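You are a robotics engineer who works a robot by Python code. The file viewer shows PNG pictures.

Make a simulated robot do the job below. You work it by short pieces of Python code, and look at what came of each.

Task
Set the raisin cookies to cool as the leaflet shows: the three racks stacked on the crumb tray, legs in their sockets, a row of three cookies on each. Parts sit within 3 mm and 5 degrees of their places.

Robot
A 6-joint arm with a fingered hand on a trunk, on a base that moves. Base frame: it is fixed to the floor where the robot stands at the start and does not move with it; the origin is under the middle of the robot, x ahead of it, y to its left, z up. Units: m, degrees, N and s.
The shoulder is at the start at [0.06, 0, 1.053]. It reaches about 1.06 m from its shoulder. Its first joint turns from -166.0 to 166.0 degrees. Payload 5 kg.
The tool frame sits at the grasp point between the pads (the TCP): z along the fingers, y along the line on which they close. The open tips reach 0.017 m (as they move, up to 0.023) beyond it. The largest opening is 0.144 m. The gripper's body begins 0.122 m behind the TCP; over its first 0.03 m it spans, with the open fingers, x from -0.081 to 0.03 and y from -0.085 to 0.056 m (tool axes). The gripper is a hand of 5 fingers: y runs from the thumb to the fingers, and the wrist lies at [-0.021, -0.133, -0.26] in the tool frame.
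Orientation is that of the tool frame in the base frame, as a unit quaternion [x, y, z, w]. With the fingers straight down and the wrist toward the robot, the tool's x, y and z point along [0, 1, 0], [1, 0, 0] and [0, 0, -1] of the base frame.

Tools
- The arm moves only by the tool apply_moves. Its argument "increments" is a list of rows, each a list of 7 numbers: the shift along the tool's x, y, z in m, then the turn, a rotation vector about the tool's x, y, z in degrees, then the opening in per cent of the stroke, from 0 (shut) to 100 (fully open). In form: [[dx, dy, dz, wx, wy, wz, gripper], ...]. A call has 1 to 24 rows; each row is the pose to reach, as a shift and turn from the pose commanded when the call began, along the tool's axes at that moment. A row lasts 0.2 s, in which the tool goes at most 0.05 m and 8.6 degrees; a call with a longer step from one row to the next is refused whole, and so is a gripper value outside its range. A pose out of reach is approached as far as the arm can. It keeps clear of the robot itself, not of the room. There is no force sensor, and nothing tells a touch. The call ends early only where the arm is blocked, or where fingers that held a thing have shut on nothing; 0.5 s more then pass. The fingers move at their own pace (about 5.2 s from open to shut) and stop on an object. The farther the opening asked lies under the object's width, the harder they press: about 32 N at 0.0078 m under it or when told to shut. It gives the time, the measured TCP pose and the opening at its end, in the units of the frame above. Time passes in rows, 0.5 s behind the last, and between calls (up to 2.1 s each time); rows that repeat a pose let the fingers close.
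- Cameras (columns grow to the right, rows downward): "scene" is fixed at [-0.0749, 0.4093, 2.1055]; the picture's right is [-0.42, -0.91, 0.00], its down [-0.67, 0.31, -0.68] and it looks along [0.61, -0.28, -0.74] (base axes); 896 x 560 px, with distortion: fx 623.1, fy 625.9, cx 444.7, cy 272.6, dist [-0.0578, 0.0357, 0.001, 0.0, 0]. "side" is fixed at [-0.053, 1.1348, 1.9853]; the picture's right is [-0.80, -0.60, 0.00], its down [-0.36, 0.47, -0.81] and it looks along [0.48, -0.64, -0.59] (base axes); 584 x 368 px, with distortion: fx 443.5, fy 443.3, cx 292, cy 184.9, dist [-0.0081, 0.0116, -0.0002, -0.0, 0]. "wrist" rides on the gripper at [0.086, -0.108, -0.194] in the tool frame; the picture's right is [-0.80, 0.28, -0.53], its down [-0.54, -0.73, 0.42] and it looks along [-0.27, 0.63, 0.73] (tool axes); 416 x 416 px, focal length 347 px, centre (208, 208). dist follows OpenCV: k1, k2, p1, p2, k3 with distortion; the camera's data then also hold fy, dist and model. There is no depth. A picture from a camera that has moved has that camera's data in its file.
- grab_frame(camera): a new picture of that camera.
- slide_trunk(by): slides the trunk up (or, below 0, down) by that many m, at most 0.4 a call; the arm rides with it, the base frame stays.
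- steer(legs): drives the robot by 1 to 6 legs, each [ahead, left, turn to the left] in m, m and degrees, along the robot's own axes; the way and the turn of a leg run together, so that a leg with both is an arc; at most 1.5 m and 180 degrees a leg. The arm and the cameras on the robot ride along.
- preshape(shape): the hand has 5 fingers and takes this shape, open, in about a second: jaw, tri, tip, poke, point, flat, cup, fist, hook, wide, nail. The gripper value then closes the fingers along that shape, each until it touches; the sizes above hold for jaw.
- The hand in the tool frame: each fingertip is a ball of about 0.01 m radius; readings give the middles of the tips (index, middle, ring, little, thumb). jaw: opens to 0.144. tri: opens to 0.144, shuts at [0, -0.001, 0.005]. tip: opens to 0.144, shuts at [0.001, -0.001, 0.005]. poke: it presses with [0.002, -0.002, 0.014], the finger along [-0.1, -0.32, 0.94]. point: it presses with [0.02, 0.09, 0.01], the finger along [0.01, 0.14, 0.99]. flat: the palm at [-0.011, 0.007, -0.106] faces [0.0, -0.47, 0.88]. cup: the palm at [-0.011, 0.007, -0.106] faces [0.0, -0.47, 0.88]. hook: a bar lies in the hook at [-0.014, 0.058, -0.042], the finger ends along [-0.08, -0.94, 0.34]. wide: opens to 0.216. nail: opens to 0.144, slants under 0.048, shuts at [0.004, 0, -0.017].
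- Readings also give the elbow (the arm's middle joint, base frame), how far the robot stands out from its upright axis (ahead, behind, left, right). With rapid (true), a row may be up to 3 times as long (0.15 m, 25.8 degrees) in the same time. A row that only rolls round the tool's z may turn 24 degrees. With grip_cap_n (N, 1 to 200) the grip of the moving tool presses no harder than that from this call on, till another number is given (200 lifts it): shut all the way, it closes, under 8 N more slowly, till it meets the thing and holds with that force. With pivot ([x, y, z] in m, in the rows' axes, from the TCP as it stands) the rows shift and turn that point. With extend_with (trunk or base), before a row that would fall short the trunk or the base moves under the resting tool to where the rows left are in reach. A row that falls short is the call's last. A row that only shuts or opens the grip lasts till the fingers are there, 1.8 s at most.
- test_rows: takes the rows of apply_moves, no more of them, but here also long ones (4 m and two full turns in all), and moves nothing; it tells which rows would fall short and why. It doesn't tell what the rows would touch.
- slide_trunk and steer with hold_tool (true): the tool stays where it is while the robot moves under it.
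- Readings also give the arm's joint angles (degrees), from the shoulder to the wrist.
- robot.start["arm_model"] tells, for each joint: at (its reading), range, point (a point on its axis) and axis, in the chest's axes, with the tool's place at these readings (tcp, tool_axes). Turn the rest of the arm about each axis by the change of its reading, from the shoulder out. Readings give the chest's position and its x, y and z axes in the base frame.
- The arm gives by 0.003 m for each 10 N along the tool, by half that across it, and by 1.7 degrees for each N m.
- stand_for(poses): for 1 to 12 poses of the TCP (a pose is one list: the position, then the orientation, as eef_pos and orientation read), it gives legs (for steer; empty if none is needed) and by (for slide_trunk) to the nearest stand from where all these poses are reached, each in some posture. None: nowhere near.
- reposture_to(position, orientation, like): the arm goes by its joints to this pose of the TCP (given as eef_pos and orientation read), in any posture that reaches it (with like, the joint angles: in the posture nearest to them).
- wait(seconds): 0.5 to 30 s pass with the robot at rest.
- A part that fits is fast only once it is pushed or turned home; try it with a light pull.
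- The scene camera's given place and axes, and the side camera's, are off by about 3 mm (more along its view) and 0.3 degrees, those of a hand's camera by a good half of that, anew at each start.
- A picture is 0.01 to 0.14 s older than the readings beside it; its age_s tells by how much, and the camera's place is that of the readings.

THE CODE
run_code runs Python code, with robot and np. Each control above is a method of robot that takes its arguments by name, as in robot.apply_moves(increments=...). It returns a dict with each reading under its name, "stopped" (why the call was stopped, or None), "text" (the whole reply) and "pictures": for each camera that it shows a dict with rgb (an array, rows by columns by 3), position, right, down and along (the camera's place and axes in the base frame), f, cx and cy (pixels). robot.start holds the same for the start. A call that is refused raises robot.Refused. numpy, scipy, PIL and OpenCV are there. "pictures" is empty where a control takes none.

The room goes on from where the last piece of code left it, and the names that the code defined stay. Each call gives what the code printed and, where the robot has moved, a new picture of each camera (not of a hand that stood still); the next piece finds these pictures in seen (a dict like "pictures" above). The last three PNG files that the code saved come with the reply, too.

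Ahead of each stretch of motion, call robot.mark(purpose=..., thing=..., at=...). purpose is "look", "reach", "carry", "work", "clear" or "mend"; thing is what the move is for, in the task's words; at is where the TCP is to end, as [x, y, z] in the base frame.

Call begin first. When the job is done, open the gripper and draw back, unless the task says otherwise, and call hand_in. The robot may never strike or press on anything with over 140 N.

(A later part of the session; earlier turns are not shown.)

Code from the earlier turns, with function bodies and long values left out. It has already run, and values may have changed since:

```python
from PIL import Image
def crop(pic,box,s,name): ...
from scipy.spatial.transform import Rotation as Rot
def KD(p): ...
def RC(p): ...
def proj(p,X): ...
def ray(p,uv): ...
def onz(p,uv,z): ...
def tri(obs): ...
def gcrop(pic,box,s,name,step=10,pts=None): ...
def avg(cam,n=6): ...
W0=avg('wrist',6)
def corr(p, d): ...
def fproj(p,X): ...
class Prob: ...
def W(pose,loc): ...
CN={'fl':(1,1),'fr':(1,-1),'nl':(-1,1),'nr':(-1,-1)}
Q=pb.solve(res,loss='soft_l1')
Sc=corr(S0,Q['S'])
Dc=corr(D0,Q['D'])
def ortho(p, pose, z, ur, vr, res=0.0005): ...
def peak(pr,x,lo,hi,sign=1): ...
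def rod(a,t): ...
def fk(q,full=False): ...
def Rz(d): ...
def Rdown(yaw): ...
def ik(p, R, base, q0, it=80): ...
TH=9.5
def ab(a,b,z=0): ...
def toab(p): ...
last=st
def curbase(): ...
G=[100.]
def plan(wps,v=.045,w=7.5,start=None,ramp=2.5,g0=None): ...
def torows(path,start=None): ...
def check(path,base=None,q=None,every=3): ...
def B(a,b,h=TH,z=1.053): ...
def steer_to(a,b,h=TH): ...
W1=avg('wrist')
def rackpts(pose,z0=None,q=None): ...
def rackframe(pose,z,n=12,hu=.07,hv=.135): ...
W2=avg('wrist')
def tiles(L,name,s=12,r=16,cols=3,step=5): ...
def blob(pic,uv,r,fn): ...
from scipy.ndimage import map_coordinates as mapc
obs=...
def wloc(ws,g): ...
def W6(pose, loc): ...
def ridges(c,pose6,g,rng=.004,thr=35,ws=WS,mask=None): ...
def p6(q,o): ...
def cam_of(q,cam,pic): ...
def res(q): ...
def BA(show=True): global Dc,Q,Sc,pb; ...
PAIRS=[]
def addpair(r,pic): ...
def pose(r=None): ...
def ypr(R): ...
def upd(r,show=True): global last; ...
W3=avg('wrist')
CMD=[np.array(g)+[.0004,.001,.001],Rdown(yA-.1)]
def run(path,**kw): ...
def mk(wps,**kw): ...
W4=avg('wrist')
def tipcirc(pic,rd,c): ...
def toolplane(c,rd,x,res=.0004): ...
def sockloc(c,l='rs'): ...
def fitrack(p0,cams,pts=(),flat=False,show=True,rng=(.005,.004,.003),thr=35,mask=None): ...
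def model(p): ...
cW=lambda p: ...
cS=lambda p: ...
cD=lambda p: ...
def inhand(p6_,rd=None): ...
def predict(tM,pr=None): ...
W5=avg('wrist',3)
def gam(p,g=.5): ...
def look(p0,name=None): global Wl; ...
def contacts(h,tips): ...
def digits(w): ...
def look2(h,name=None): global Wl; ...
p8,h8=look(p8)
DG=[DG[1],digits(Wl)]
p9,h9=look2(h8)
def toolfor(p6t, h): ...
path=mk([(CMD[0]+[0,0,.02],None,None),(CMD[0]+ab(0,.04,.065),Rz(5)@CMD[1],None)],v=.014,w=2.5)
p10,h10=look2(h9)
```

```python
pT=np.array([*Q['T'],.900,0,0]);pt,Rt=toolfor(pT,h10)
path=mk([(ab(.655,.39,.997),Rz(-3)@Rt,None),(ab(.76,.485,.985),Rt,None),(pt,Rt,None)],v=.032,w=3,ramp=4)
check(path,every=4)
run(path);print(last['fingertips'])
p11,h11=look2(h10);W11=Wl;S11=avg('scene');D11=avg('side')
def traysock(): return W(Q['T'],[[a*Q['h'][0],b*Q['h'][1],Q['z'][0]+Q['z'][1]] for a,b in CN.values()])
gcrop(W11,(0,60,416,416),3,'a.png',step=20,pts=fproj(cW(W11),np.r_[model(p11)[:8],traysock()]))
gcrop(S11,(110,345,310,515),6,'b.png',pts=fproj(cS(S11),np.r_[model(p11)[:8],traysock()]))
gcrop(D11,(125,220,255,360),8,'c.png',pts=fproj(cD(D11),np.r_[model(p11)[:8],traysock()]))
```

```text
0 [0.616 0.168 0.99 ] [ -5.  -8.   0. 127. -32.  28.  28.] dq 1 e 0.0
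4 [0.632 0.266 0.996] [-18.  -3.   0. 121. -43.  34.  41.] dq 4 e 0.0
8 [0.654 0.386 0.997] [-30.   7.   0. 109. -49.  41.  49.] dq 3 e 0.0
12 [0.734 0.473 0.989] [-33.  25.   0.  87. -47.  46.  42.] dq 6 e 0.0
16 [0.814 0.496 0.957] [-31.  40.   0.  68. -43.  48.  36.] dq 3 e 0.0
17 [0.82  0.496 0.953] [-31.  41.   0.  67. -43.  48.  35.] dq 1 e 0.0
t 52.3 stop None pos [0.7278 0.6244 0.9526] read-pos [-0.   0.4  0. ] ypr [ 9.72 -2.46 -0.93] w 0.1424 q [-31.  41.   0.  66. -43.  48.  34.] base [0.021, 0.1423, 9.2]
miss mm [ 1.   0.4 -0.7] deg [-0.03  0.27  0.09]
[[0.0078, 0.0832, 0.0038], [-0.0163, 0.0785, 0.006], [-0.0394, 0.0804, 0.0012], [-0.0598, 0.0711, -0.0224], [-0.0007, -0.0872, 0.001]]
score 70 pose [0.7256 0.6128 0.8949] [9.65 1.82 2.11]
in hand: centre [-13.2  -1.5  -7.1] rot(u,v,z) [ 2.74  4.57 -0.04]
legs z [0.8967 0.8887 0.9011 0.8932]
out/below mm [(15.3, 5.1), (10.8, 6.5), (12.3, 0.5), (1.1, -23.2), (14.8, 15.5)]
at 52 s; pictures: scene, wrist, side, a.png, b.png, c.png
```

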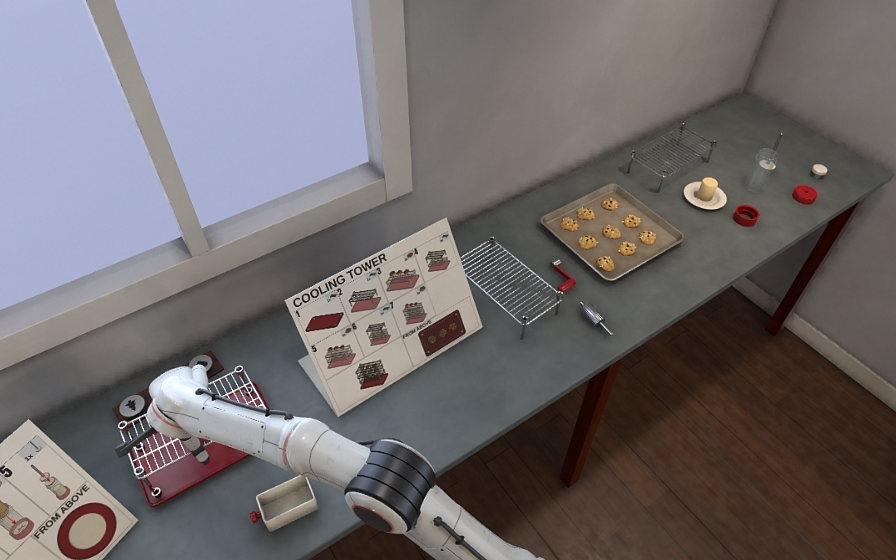

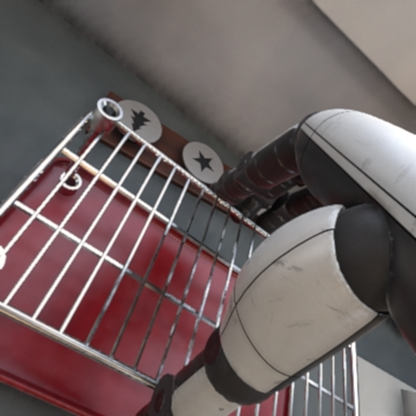

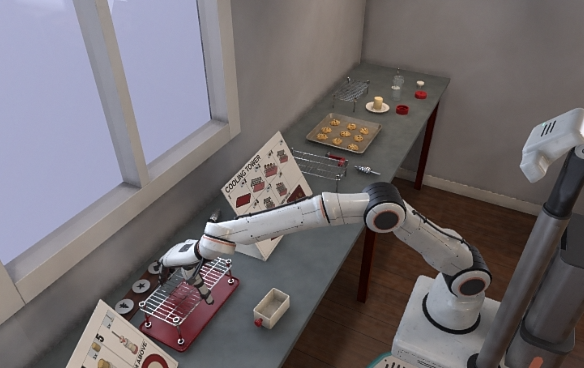

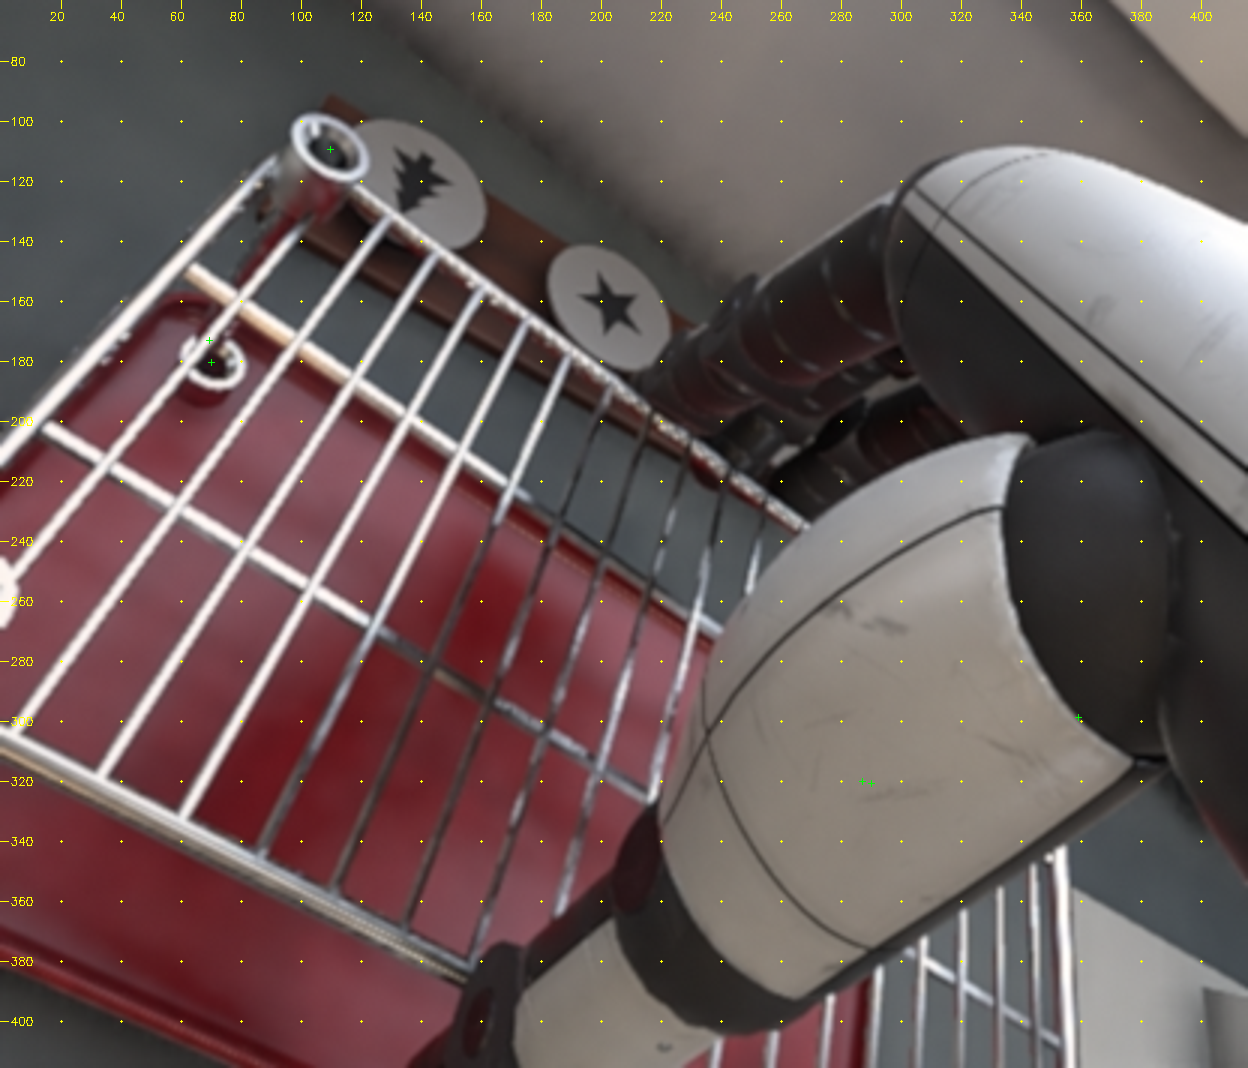

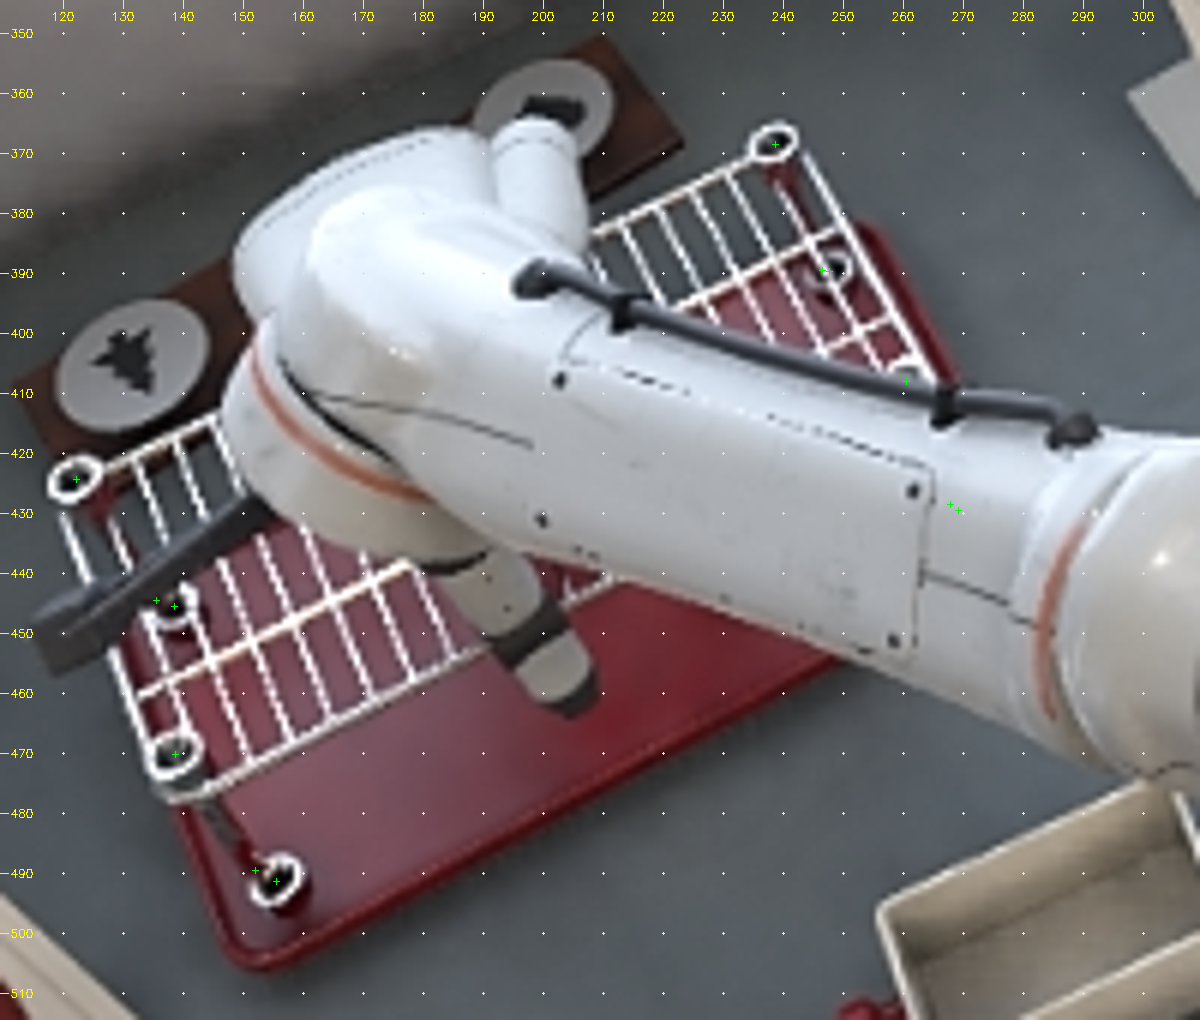

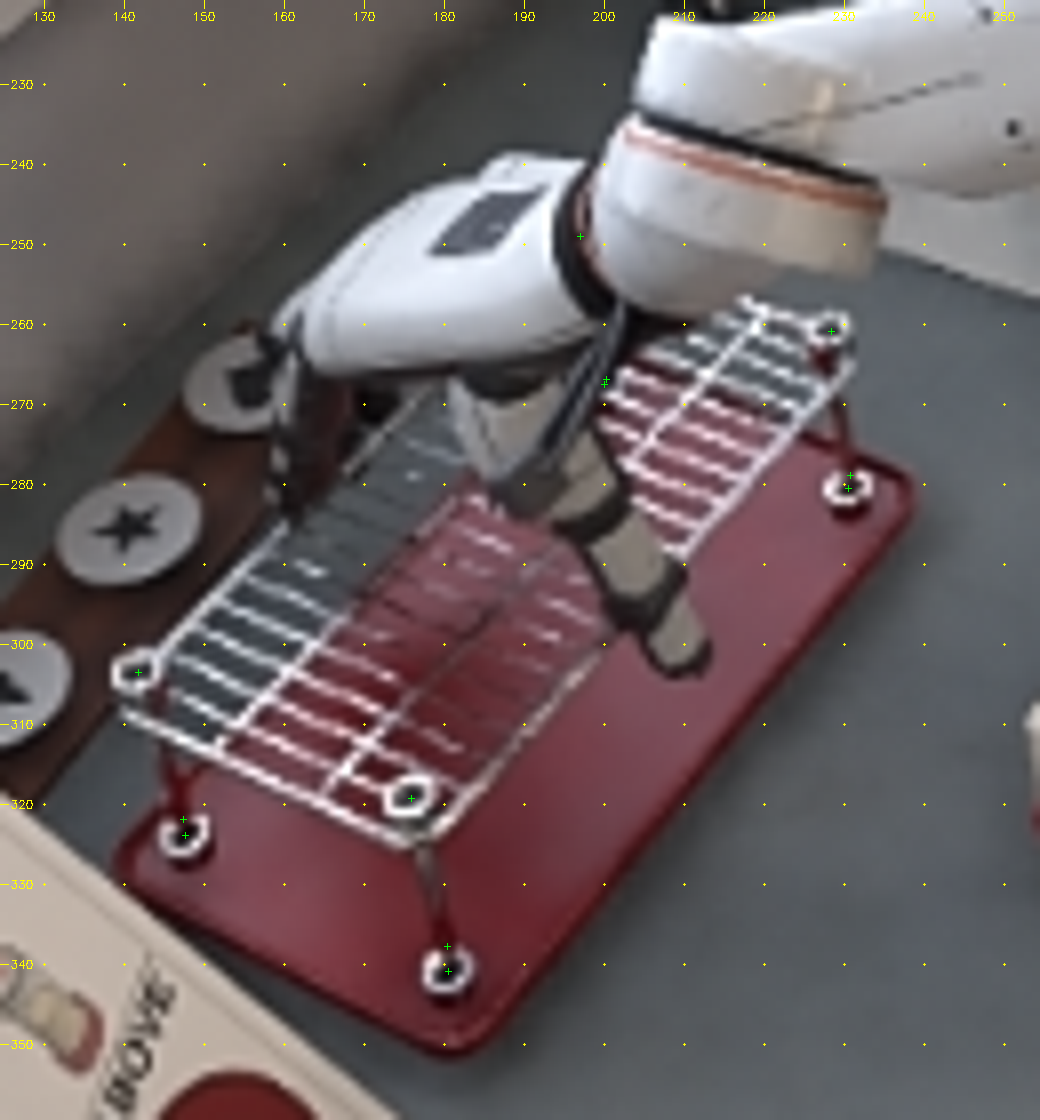

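```python
from scipy.optimize import minimize
def ringfit(c,X,r=.0068,srch=2.5):
    a=np.linspace(0,2*np.pi,48,endpoint=False);circ=np.c_[np.cos(a),np.sin(a),0*a];im=c['flt'].min(2)
    p=fproj(c,X)[0];e=fproj(c,X+r*circ);ei=fproj(c,X+.35*r*circ);eo=fproj(c,X+1.55*r*circ)
    def sc(d):
        m=lambda q:mapc(im,[q[:,1]+d[1],q[:,0]+d[0]],order=1)
        return -(m(e).mean()-.5*m(ei).mean()-.3*m(eo).mean())
    gs=np.arange(-srch,srch+.01,.5);d0=min(((x,y) for x in gs for y in gs),key=sc)
    r_=minimize(sc,d0,method='Nelder-Mead',options=dict(initial_simplex=np.array(d0)+[[0,0],[.3,0],[0,.3]],xatol=.01));return p+r_.x,-r_.fun,r_.x
pts=[]
for c,cs in ((cW(W11),['fl']),(cS(S11),['fl','fr','nl']),(cD(D11),['fl','nl','nr'])):
    for k in cs:
        uv,s,d=ringfit(c,W6(p11,sockloc(k))[0]);print(k,uv,round(s),d);pts.append((c,sockloc(k),uv,.15))
print('tray')
TS=dict(zip(CN,traysock()))
for c,cs in ((cW(W11),['fl']),(cS(S11),['nl']),(Sc,list(CN)),(Dc,list(CN))):
    for k in cs:
        uv,s,d=ringfit(c,TS[k]);print(k,uv,round(s),d,((onz(c,uv,TS[k][2])-TS[k])*1e3).round(1))
p11b=fitrack(p11,[cW(W11)],pts);h11=inhand(p11b)
print((W6(p11b,[sockloc(c,'leg') for c in CN])-traysock())*1e3)
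```

```text
fl [110.2071 109.6042] 131 [0.521 0.388]
fl [121.8541 424.2858] 171 [-0.3919 -0.1286]
fr [238.3549 368.4555] 145 [-0.355  -0.1055]
nl [138.4393 470.186 ] 146 [-0.2894 -0.1424]
fl [141.5319 303.4487] 117 [-0.3025 -0.0679]
nl [175.5618 318.9964] 147 [-0.3183 -0.2986]
nr [228.0548 260.6018] 101 [-0.4113 -0.3189]
tray
fl [ 71.0878 180.7142] 167 [1.0875 0.3772] [ 0.4 -0.8  0. ]
nl [155.68   491.4738] 148 [0.0745 0.1264] [-0.3 -0.1  0. ]
fl [138.7306 445.7064] 152 [0.0883 0.0417] [-0.2 -0.2  0. ]
fr [248.0207 389.7402] 133 [0.248  0.0635] [-0.4 -0.5  0. ]
nl [155.6118 491.1997] 172 [ 0.0063 -0.1478] [ 0.3 -0.1  0. ]
nr [269.0186 429.6822] 166 [-0.1877  0.0735] [-0.   0.4  0. ]
fl [147.642  323.8851] 125 [-0.0716 -0.0121] [0.2 0.1 0. ]
fr [200.06   267.4591] 113 [-0.0483 -0.074 ] [ 0.4 -0.1  0. ]
nl [180.4392 340.89  ] 143 [-0.0919 -0.0034] [0.2 0.2 0. ]
nr [230.666  280.4425] 122 [ 0.1447 -0.1785] [ 0.1 -0.8  0. ]
pose [0.7255 0.6128 0.8949] deg [9.62 1.79 2.21] n [80] med 0.26 pts [-3.4 -1.6  2.9  0.9  2.6  0.9  1.7  0.6  2.   0.6  1.8  1.9  2.7  2. ] sd [0.0003 0.0001 0.0009 0.0002 0.0013 0.0031]
in hand: centre [-13.3  -1.4  -7. ] rot(u,v,z) [ 2.72  4.67 -0.07]
[[-5.3293  1.4815 15.1182]
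 [-4.2043  1.7948  7.2319]
 [-5.1223  0.7962 19.8223]
 [-3.9974  1.1095 11.936 ]]
at 52 s; pictures: none, as the robot has not moved
```

```python
def cmdfor(p6t,h,k=.7):
    p,R=toolfor(p6t,h);pm,Rm=pose()
    dR=Rot.from_rotvec(k*Rot.from_matrix(CMD[1]@Rm.T).as_rotvec()).as_matrix()
    return p+k*(CMD[0]-pm),dR@R
T0=Q['T']+[.0008,-.0008,0]
a=cmdfor(np.r_[T0,.888,0,0],h11);b=cmdfor(np.r_[T0,.871,0,0],h11)
Rh=Rot.from_matrix([CMD[1],a[1]]).mean().as_matrix()
path=[((CMD[0]+a[0])/2+[0,0,.002],Rh,50.),(*a,50.)]+[(a[0]+(b[0]-a[0])*s,b[1],50.) for s in (.3,.65,1)]
run(path);print(last['fingertips'])
def survey(h,z0=0):
    global Sl,Dl
    p,h=look2(h);Sl=avg('scene');Dl=avg('side')
    c=fproj(Sc,W6(p,[0,0,.04]))[0].astype(int);d=fproj(Dc,W6(p,[0,0,.04]))[0].astype(int)
    gcrop(Wl,(0,60,280,340),4,'a.png',step=20)
    gcrop(Sl,(c[0]-95,c[1]-80,c[0]+100,c[1]+85),6,'b.png')
    gcrop(Dl,(d[0]-62,d[1]-65,d[0]+62,d[1]+62),8,'c.png')
    return p,h
p12,h12=survey(h11)
print((W6(p12,[sockloc(c,'leg') for c in CN])-traysock())*1e3)
```

```text
t 53.6 stop None pos [0.73   0.6243 0.9285] read-pos [ 1.   0.5 -0.3] ypr [ 9.52 -4.37 -2.75] w 0.1427 q [-32.  42.   0.  68. -48.  46.  41.] base [0.0209, 0.1423, 9.2]
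miss mm [-0.2  0.8 -0.4] deg [-0.09  0.48  0.04]
[[0.0078, 0.0832, 0.0038], [-0.0164, 0.0778, 0.0058], [-0.0392, 0.0799, 0.0004], [-0.0598, 0.0711, -0.0224], [-0.0005, -0.0882, 0.0009]]
score 78 pose [0.7306 0.6113 0.8713] [ 9.22 -0.11  0.04]
in hand: centre [-13.1  -0.8  -7.2] rot(u,v,z) [ 2.63  4.42 -0.19]
legs z [0.871  0.8714 0.8711 0.8715]
out/below mm [(14.6, 5.4), (9.4, 6.7), (11.1, 0.1), (0.6, -22.8), (16.5, 15.3)]
[[  0.7816  -0.1818 -10.354 ]
 [  0.1663  -0.282   -9.877 ]
 [  0.7329   0.1165 -10.2634]
 [  0.1176   0.0164  -9.7864]]
at 54 s; pictures: scene, wrist, side, a.png, b.png, c.png
```

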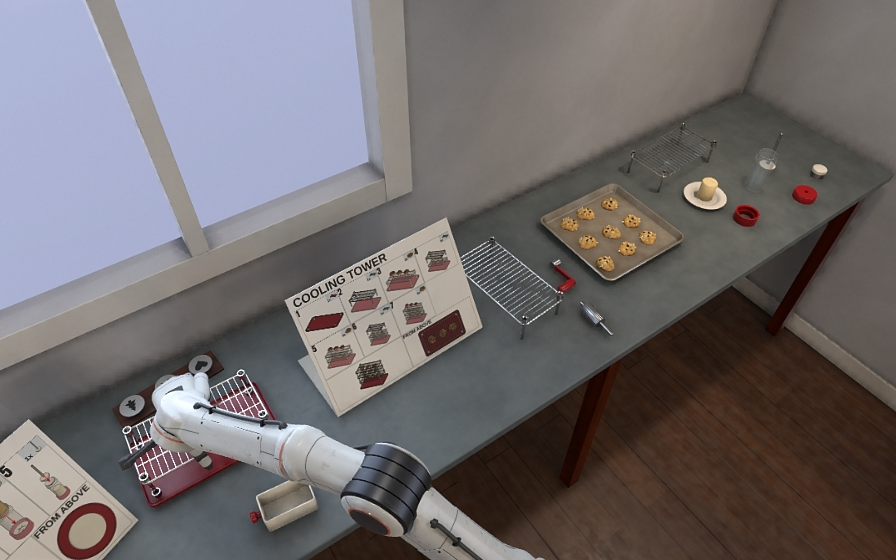

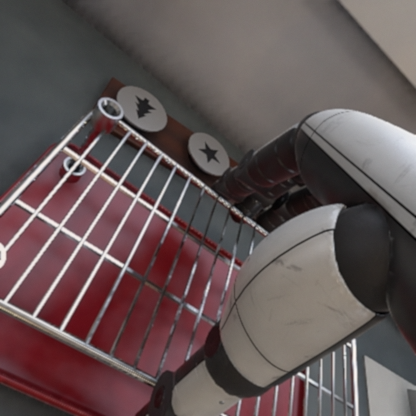

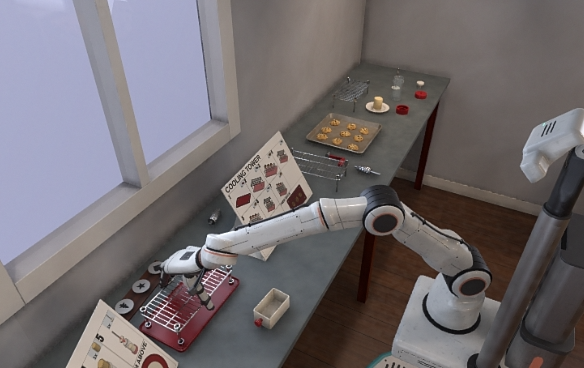

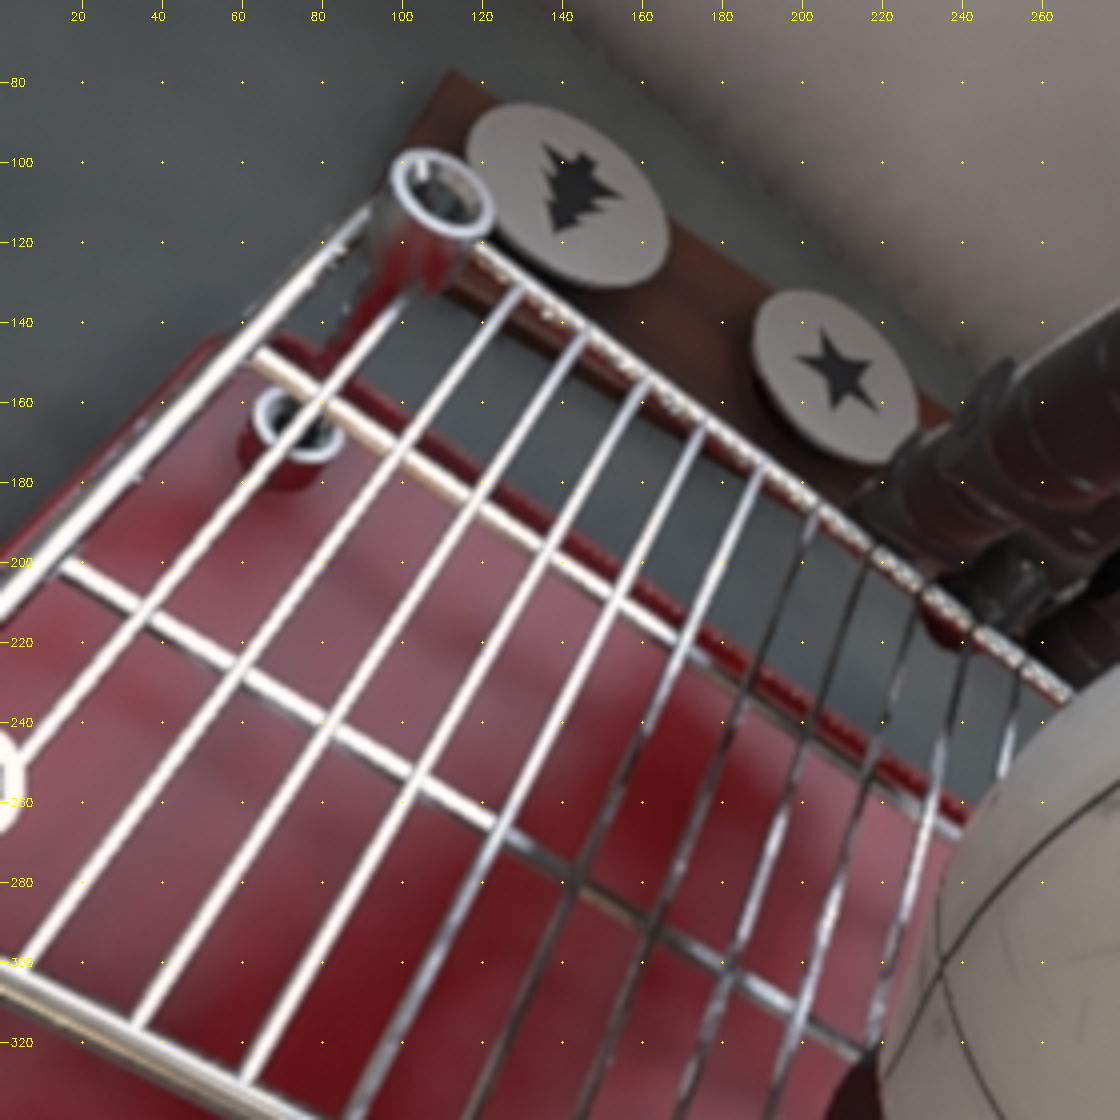

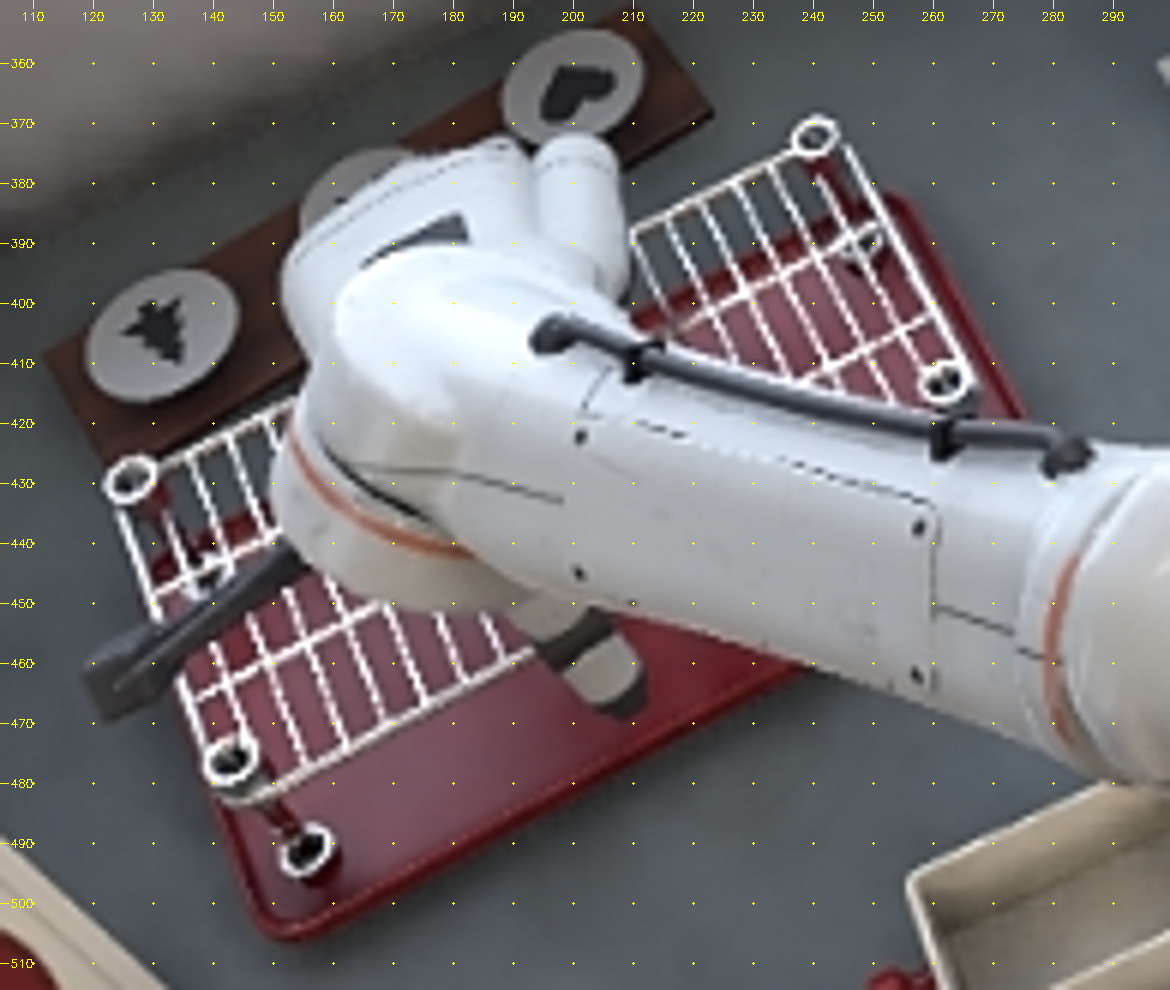

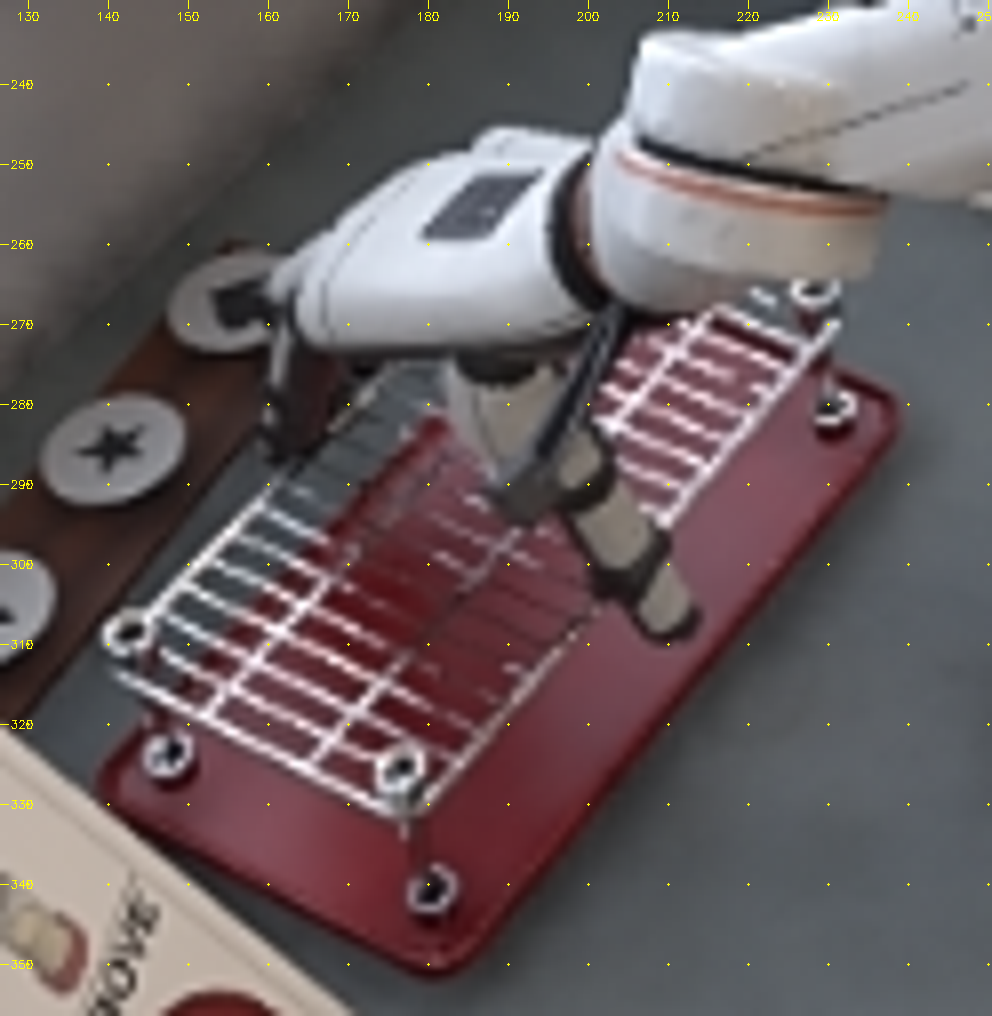

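```python
W12=Wl
robot.mark(purpose='work',thing='first rack',at=(CMD[0]-[0,0,.0065]).tolist())
run(mk([(CMD[0]-[0,0,.0065],None,None)],v=.005));print(last['fingertips'])
p13,h13=look2(h12)
```

```text
t 54.2 stop None pos [0.7285 0.6253 0.9288] read-pos [ 1.3 -0.9 -0.2] ypr [ 9.48 -4.46 -2.62] w 0.1427 q [-32.  42.   0.  68. -48.  45.  42.] base [0.021, 0.1423, 9.2]
miss mm [-1.7  1.9  6.3] deg [0.05 0.41 0.01]
[[0.0083, 0.0843, 0.004], [-0.0164, 0.0778, 0.0058], [-0.0392, 0.0799, 0.0004], [-0.0598, 0.0711, -0.0224], [-0.0005, -0.0882, 0.0009]]
score 77 pose [0.729  0.6123 0.8721] [ 9.16 -0.13  0.11]
in hand: centre [-13.2  -0.9  -7.8] rot(u,v,z) [ 2.48  4.57 -0.21]
legs z [0.8717 0.8723 0.872  0.8725]
out/below mm [(15.8, 5.9), (9.5, 7.2), (11.2, 0.6), (0.7, -22.3), (16.4, 16.2)]
at 54 s; pictures: scene, wrist, side
```

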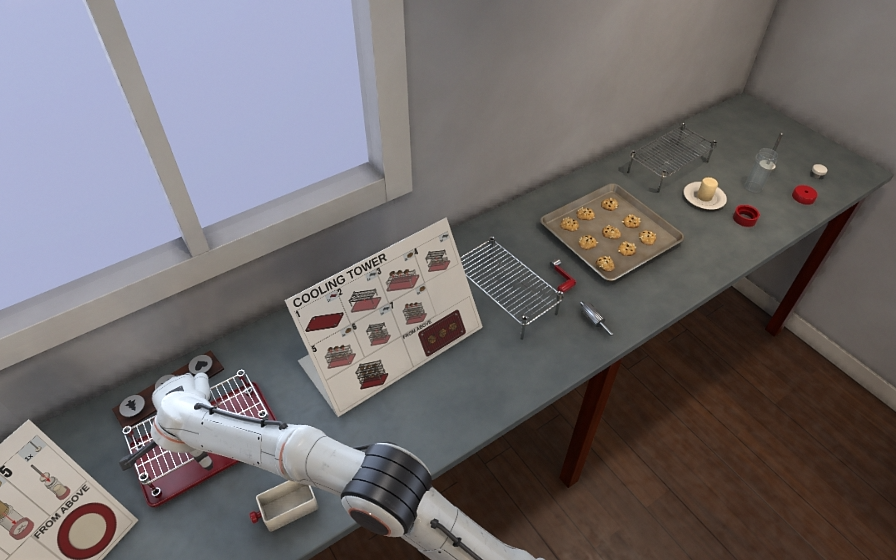

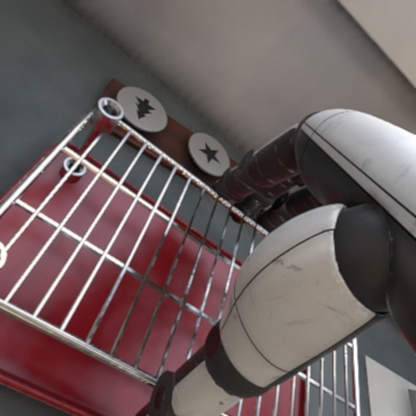

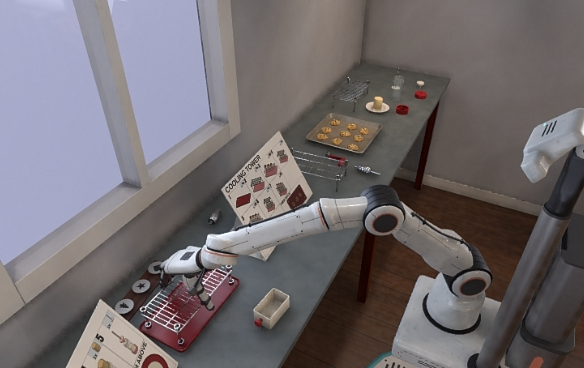

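```python
TR=ab(.62,.19,1.01)
robot.mark(purpose='clear',thing='first rack',at=TR.tolist())
p_=CMD[0]+[0,0,.006];R_=CMD[1]
path=[(p_,R_,50.),(p_,R_,80.)]+plan([(p_+[0,0,.045],None,80),(ab(.72,.47,1.005),TH,76),(ab(.635,.36,1.01),TH,70),(TR,TH,67)],start=(p_,R_),g0=80)
print(len(path))
run(path)
robot.mark(purpose='reach',thing='raisin cookie',at=[.805,-.483,.885])
steer_to(.10,-.40)
upd(robot.preshape(shape='tri'));G[0]=100.;print(last['fingertips'])
W14=avg('wrist');W14['rd']=last;S14=avg('scene',10);D14=avg('side',10)
gcrop(S14,(110,350,300,515),6,'a.png')
gcrop(W14,(0,0,416,416),3,'b.png',step=20)
```

```text
15
t 58.7 stop None pos [0.5813 0.2897 1.0102] read-pos [-1.3 -0.5  0.3] ypr [ 9.33 -0.09  0.09] w 0.1366 q [ -4.  -7.   0. 122. -13.  32.  -1.] base [0.021, 0.1423, 9.2]
miss mm [ 1.2 -0.   0.2] deg [ 0.11 -0.07 -0.17]
t 62.6 stop None pos [ 0.7254 -0.2286  1.0097] read-pos [0.4 0.2 0.5] ypr [ 9.6  -0.03  0.02] w 0.1366 q [ -4.  -7.   0. 122. -14.  33.   0.] base [0.1628, -0.3737, 9.7]
t 64.2 stop None pos [ 0.7254 -0.2286  1.0098] read-pos [ 0.4 -0.1  0.7] ypr [ 9.6  -0.04 -0.01] w 0.1356 q [ -4.  -7.   0. 122. -14.  33.   0.] base [0.1627, -0.3737, 9.7]
[[0.0114, 0.0752, 0.0056], [-0.0133, 0.0825, 0.0052], [-0.0361, -0.0111, -0.0728], [-0.0525, -0.0136, -0.0809], [0.0009, -0.0835, 0.0016]]
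at 76 s; pictures: scene, wrist, side, a.png, b.png
```

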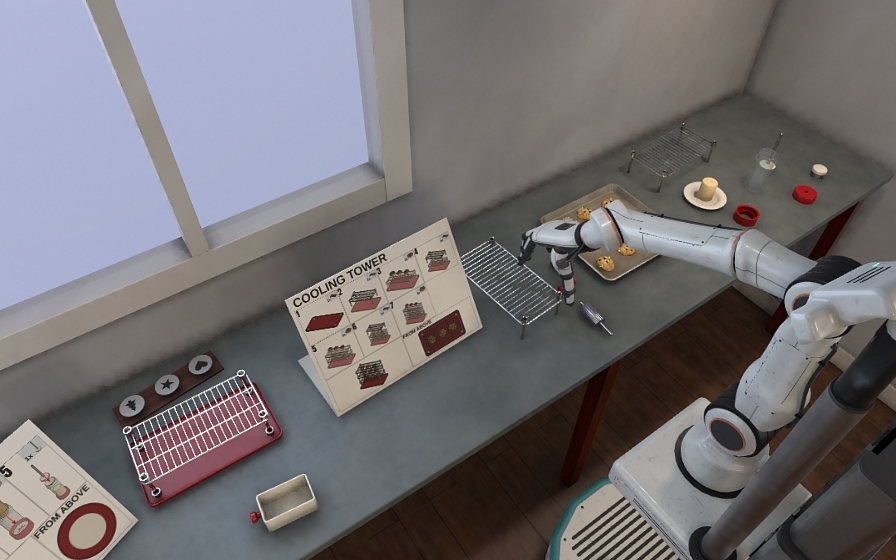

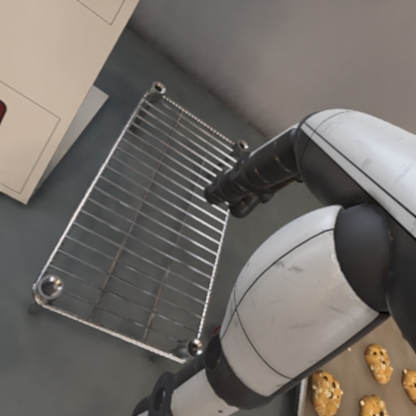

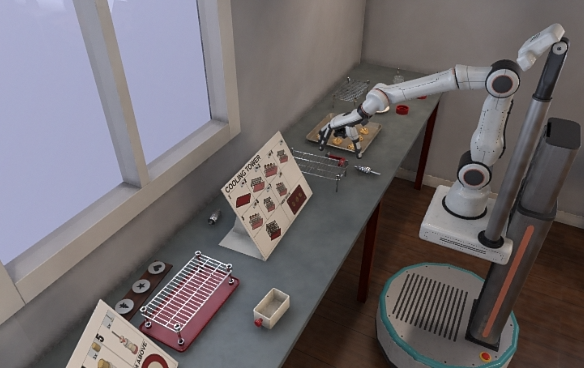

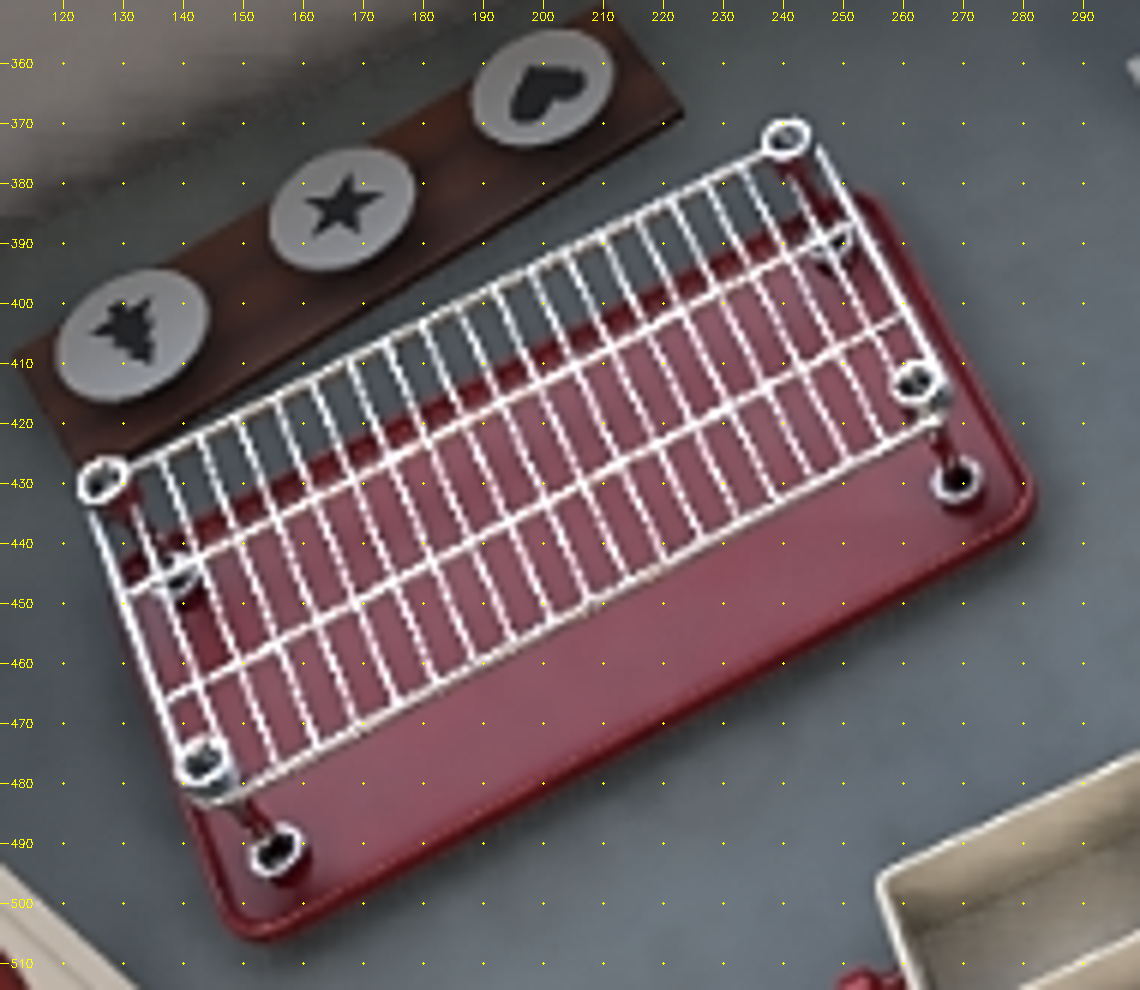

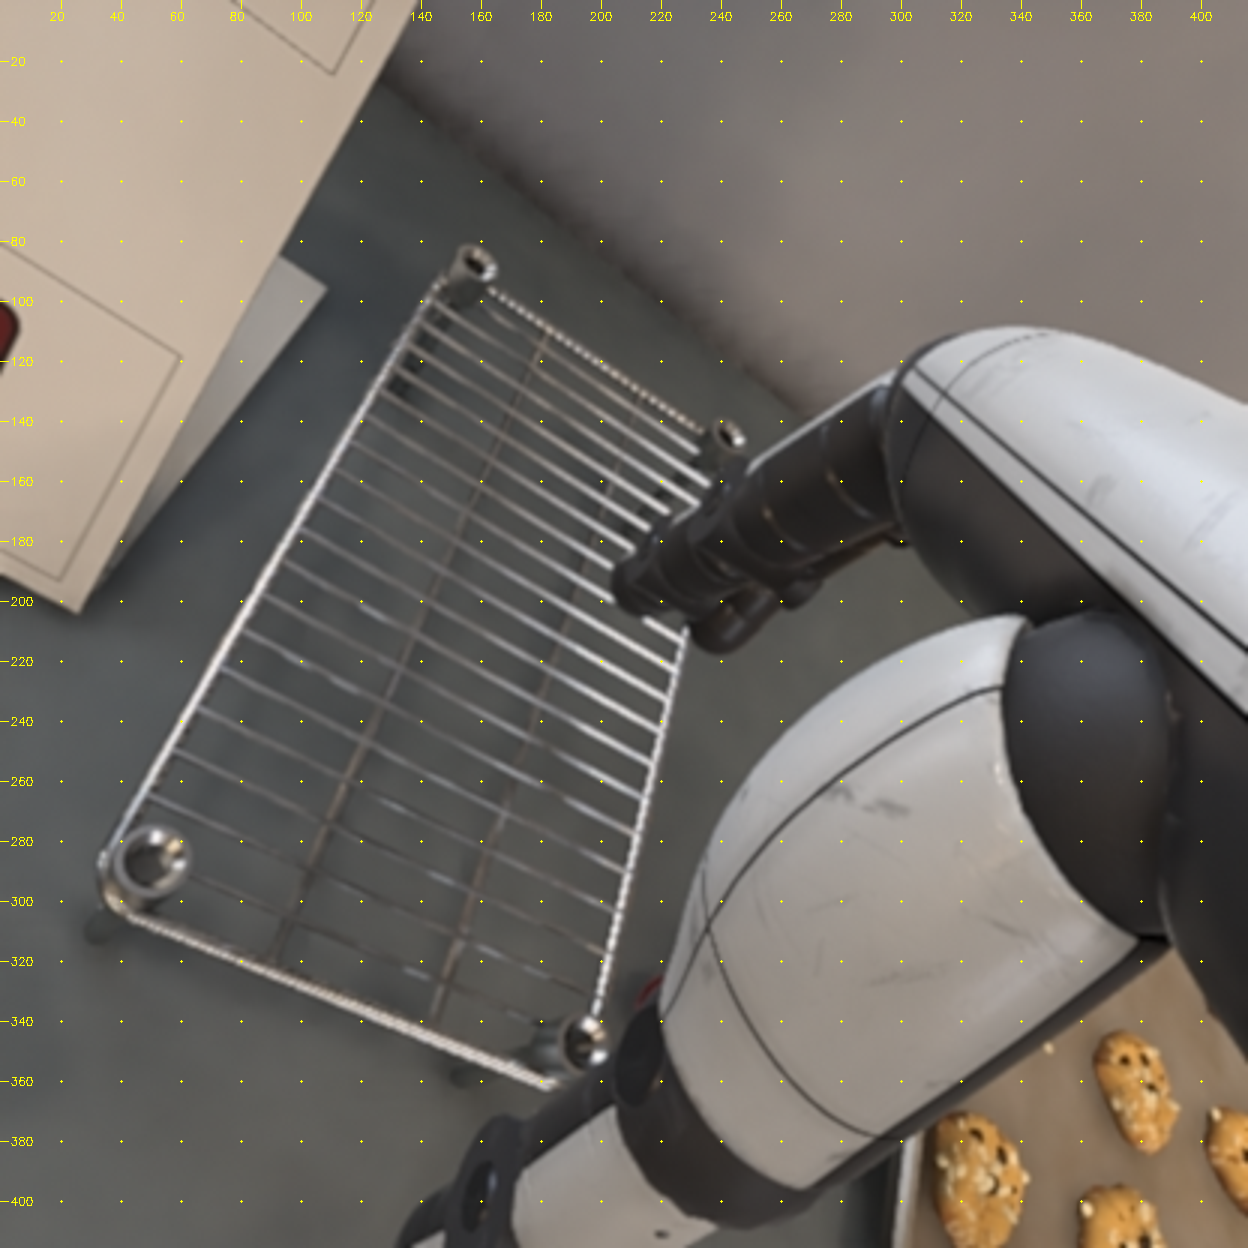

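```python
def pose_cam(r):
    Rc,C=r['cam'];t=np.mean([a for a,b in PAIRS],0);M=Rot.from_matrix([b for a,b in PAIRS]).mean().as_matrix()
    return C+Rc.T@t,Rc.T@M,t,M
def pose(r=None):
    r=r or last;p,R,t,M=pose_cam(r)
    return (p+np.array(r['eef_pos']))/2,Rot.from_matrix([R,Rot.from_quat(r['orientation']).as_matrix()]).mean([.6,.4]).as_matrix()
def fuse(pic):
    p,R=pose(pic['rd']);_,_,t,M=pose_cam(pic['rd']);Rc=M@R.T
    pic['right'],pic['down'],pic['along']=Rc;pic['position']=p-Rc.T@t;return pic
_avg=avg
def avg(cam,n=2):
    p=_avg(cam,min(n,2))
    if cam=='wrist': p['rd']=last;fuse(p)
    return p
for w in (W0,W1,W2,W3,W4,W5,W11,W12,W14): fuse(w)
CMD[:]=pose()
print('rot noise',np.degrees(np.std([Rot.from_matrix(b@PAIRS[0][1].T).as_rotvec() for a,b in PAIRS],0)))
c=cW(W14)
tiles([(W14,u,fproj(c,rackpts(Q['B']))) for u in [(50,287),(194,346),(158,88),(241,145),(32,308),(155,356)]],'a.png',s=13)
Q['R1']=np.r_[Q['T'],.8715]
for k in CN:
    for cam,pic,cc in (('S',S14,cS(S14)),('D',D14,cD(D14))):
        uv,s,d=ringfit(cc,W6(p6(Q,'R1'),sockloc(k))[0]);print(cam,k,round(s),d);obs.append((cam,pic,'R1',k,'rs',uv,.15))
gcrop(W14,(290,320,416,416),9,'b.png')
```

```text
rot noise [0.0717 0.0746 0.0796]
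S fl 154 [-0.157 -0.064]
D fl 115 [-0.149  -0.3865]
S fr 139 [-0.0965 -0.1073]
D fr 94 [ 0.1114 -0.255 ]
S nl 151 [-0.0334 -0.0439]
D nl 116 [-0.2486 -0.2578]
S nr 145 [-0.2087 -0.0215]
D nr 101 [-0.0923 -0.2121]
at 76 s; pictures: a.png, b.png
```

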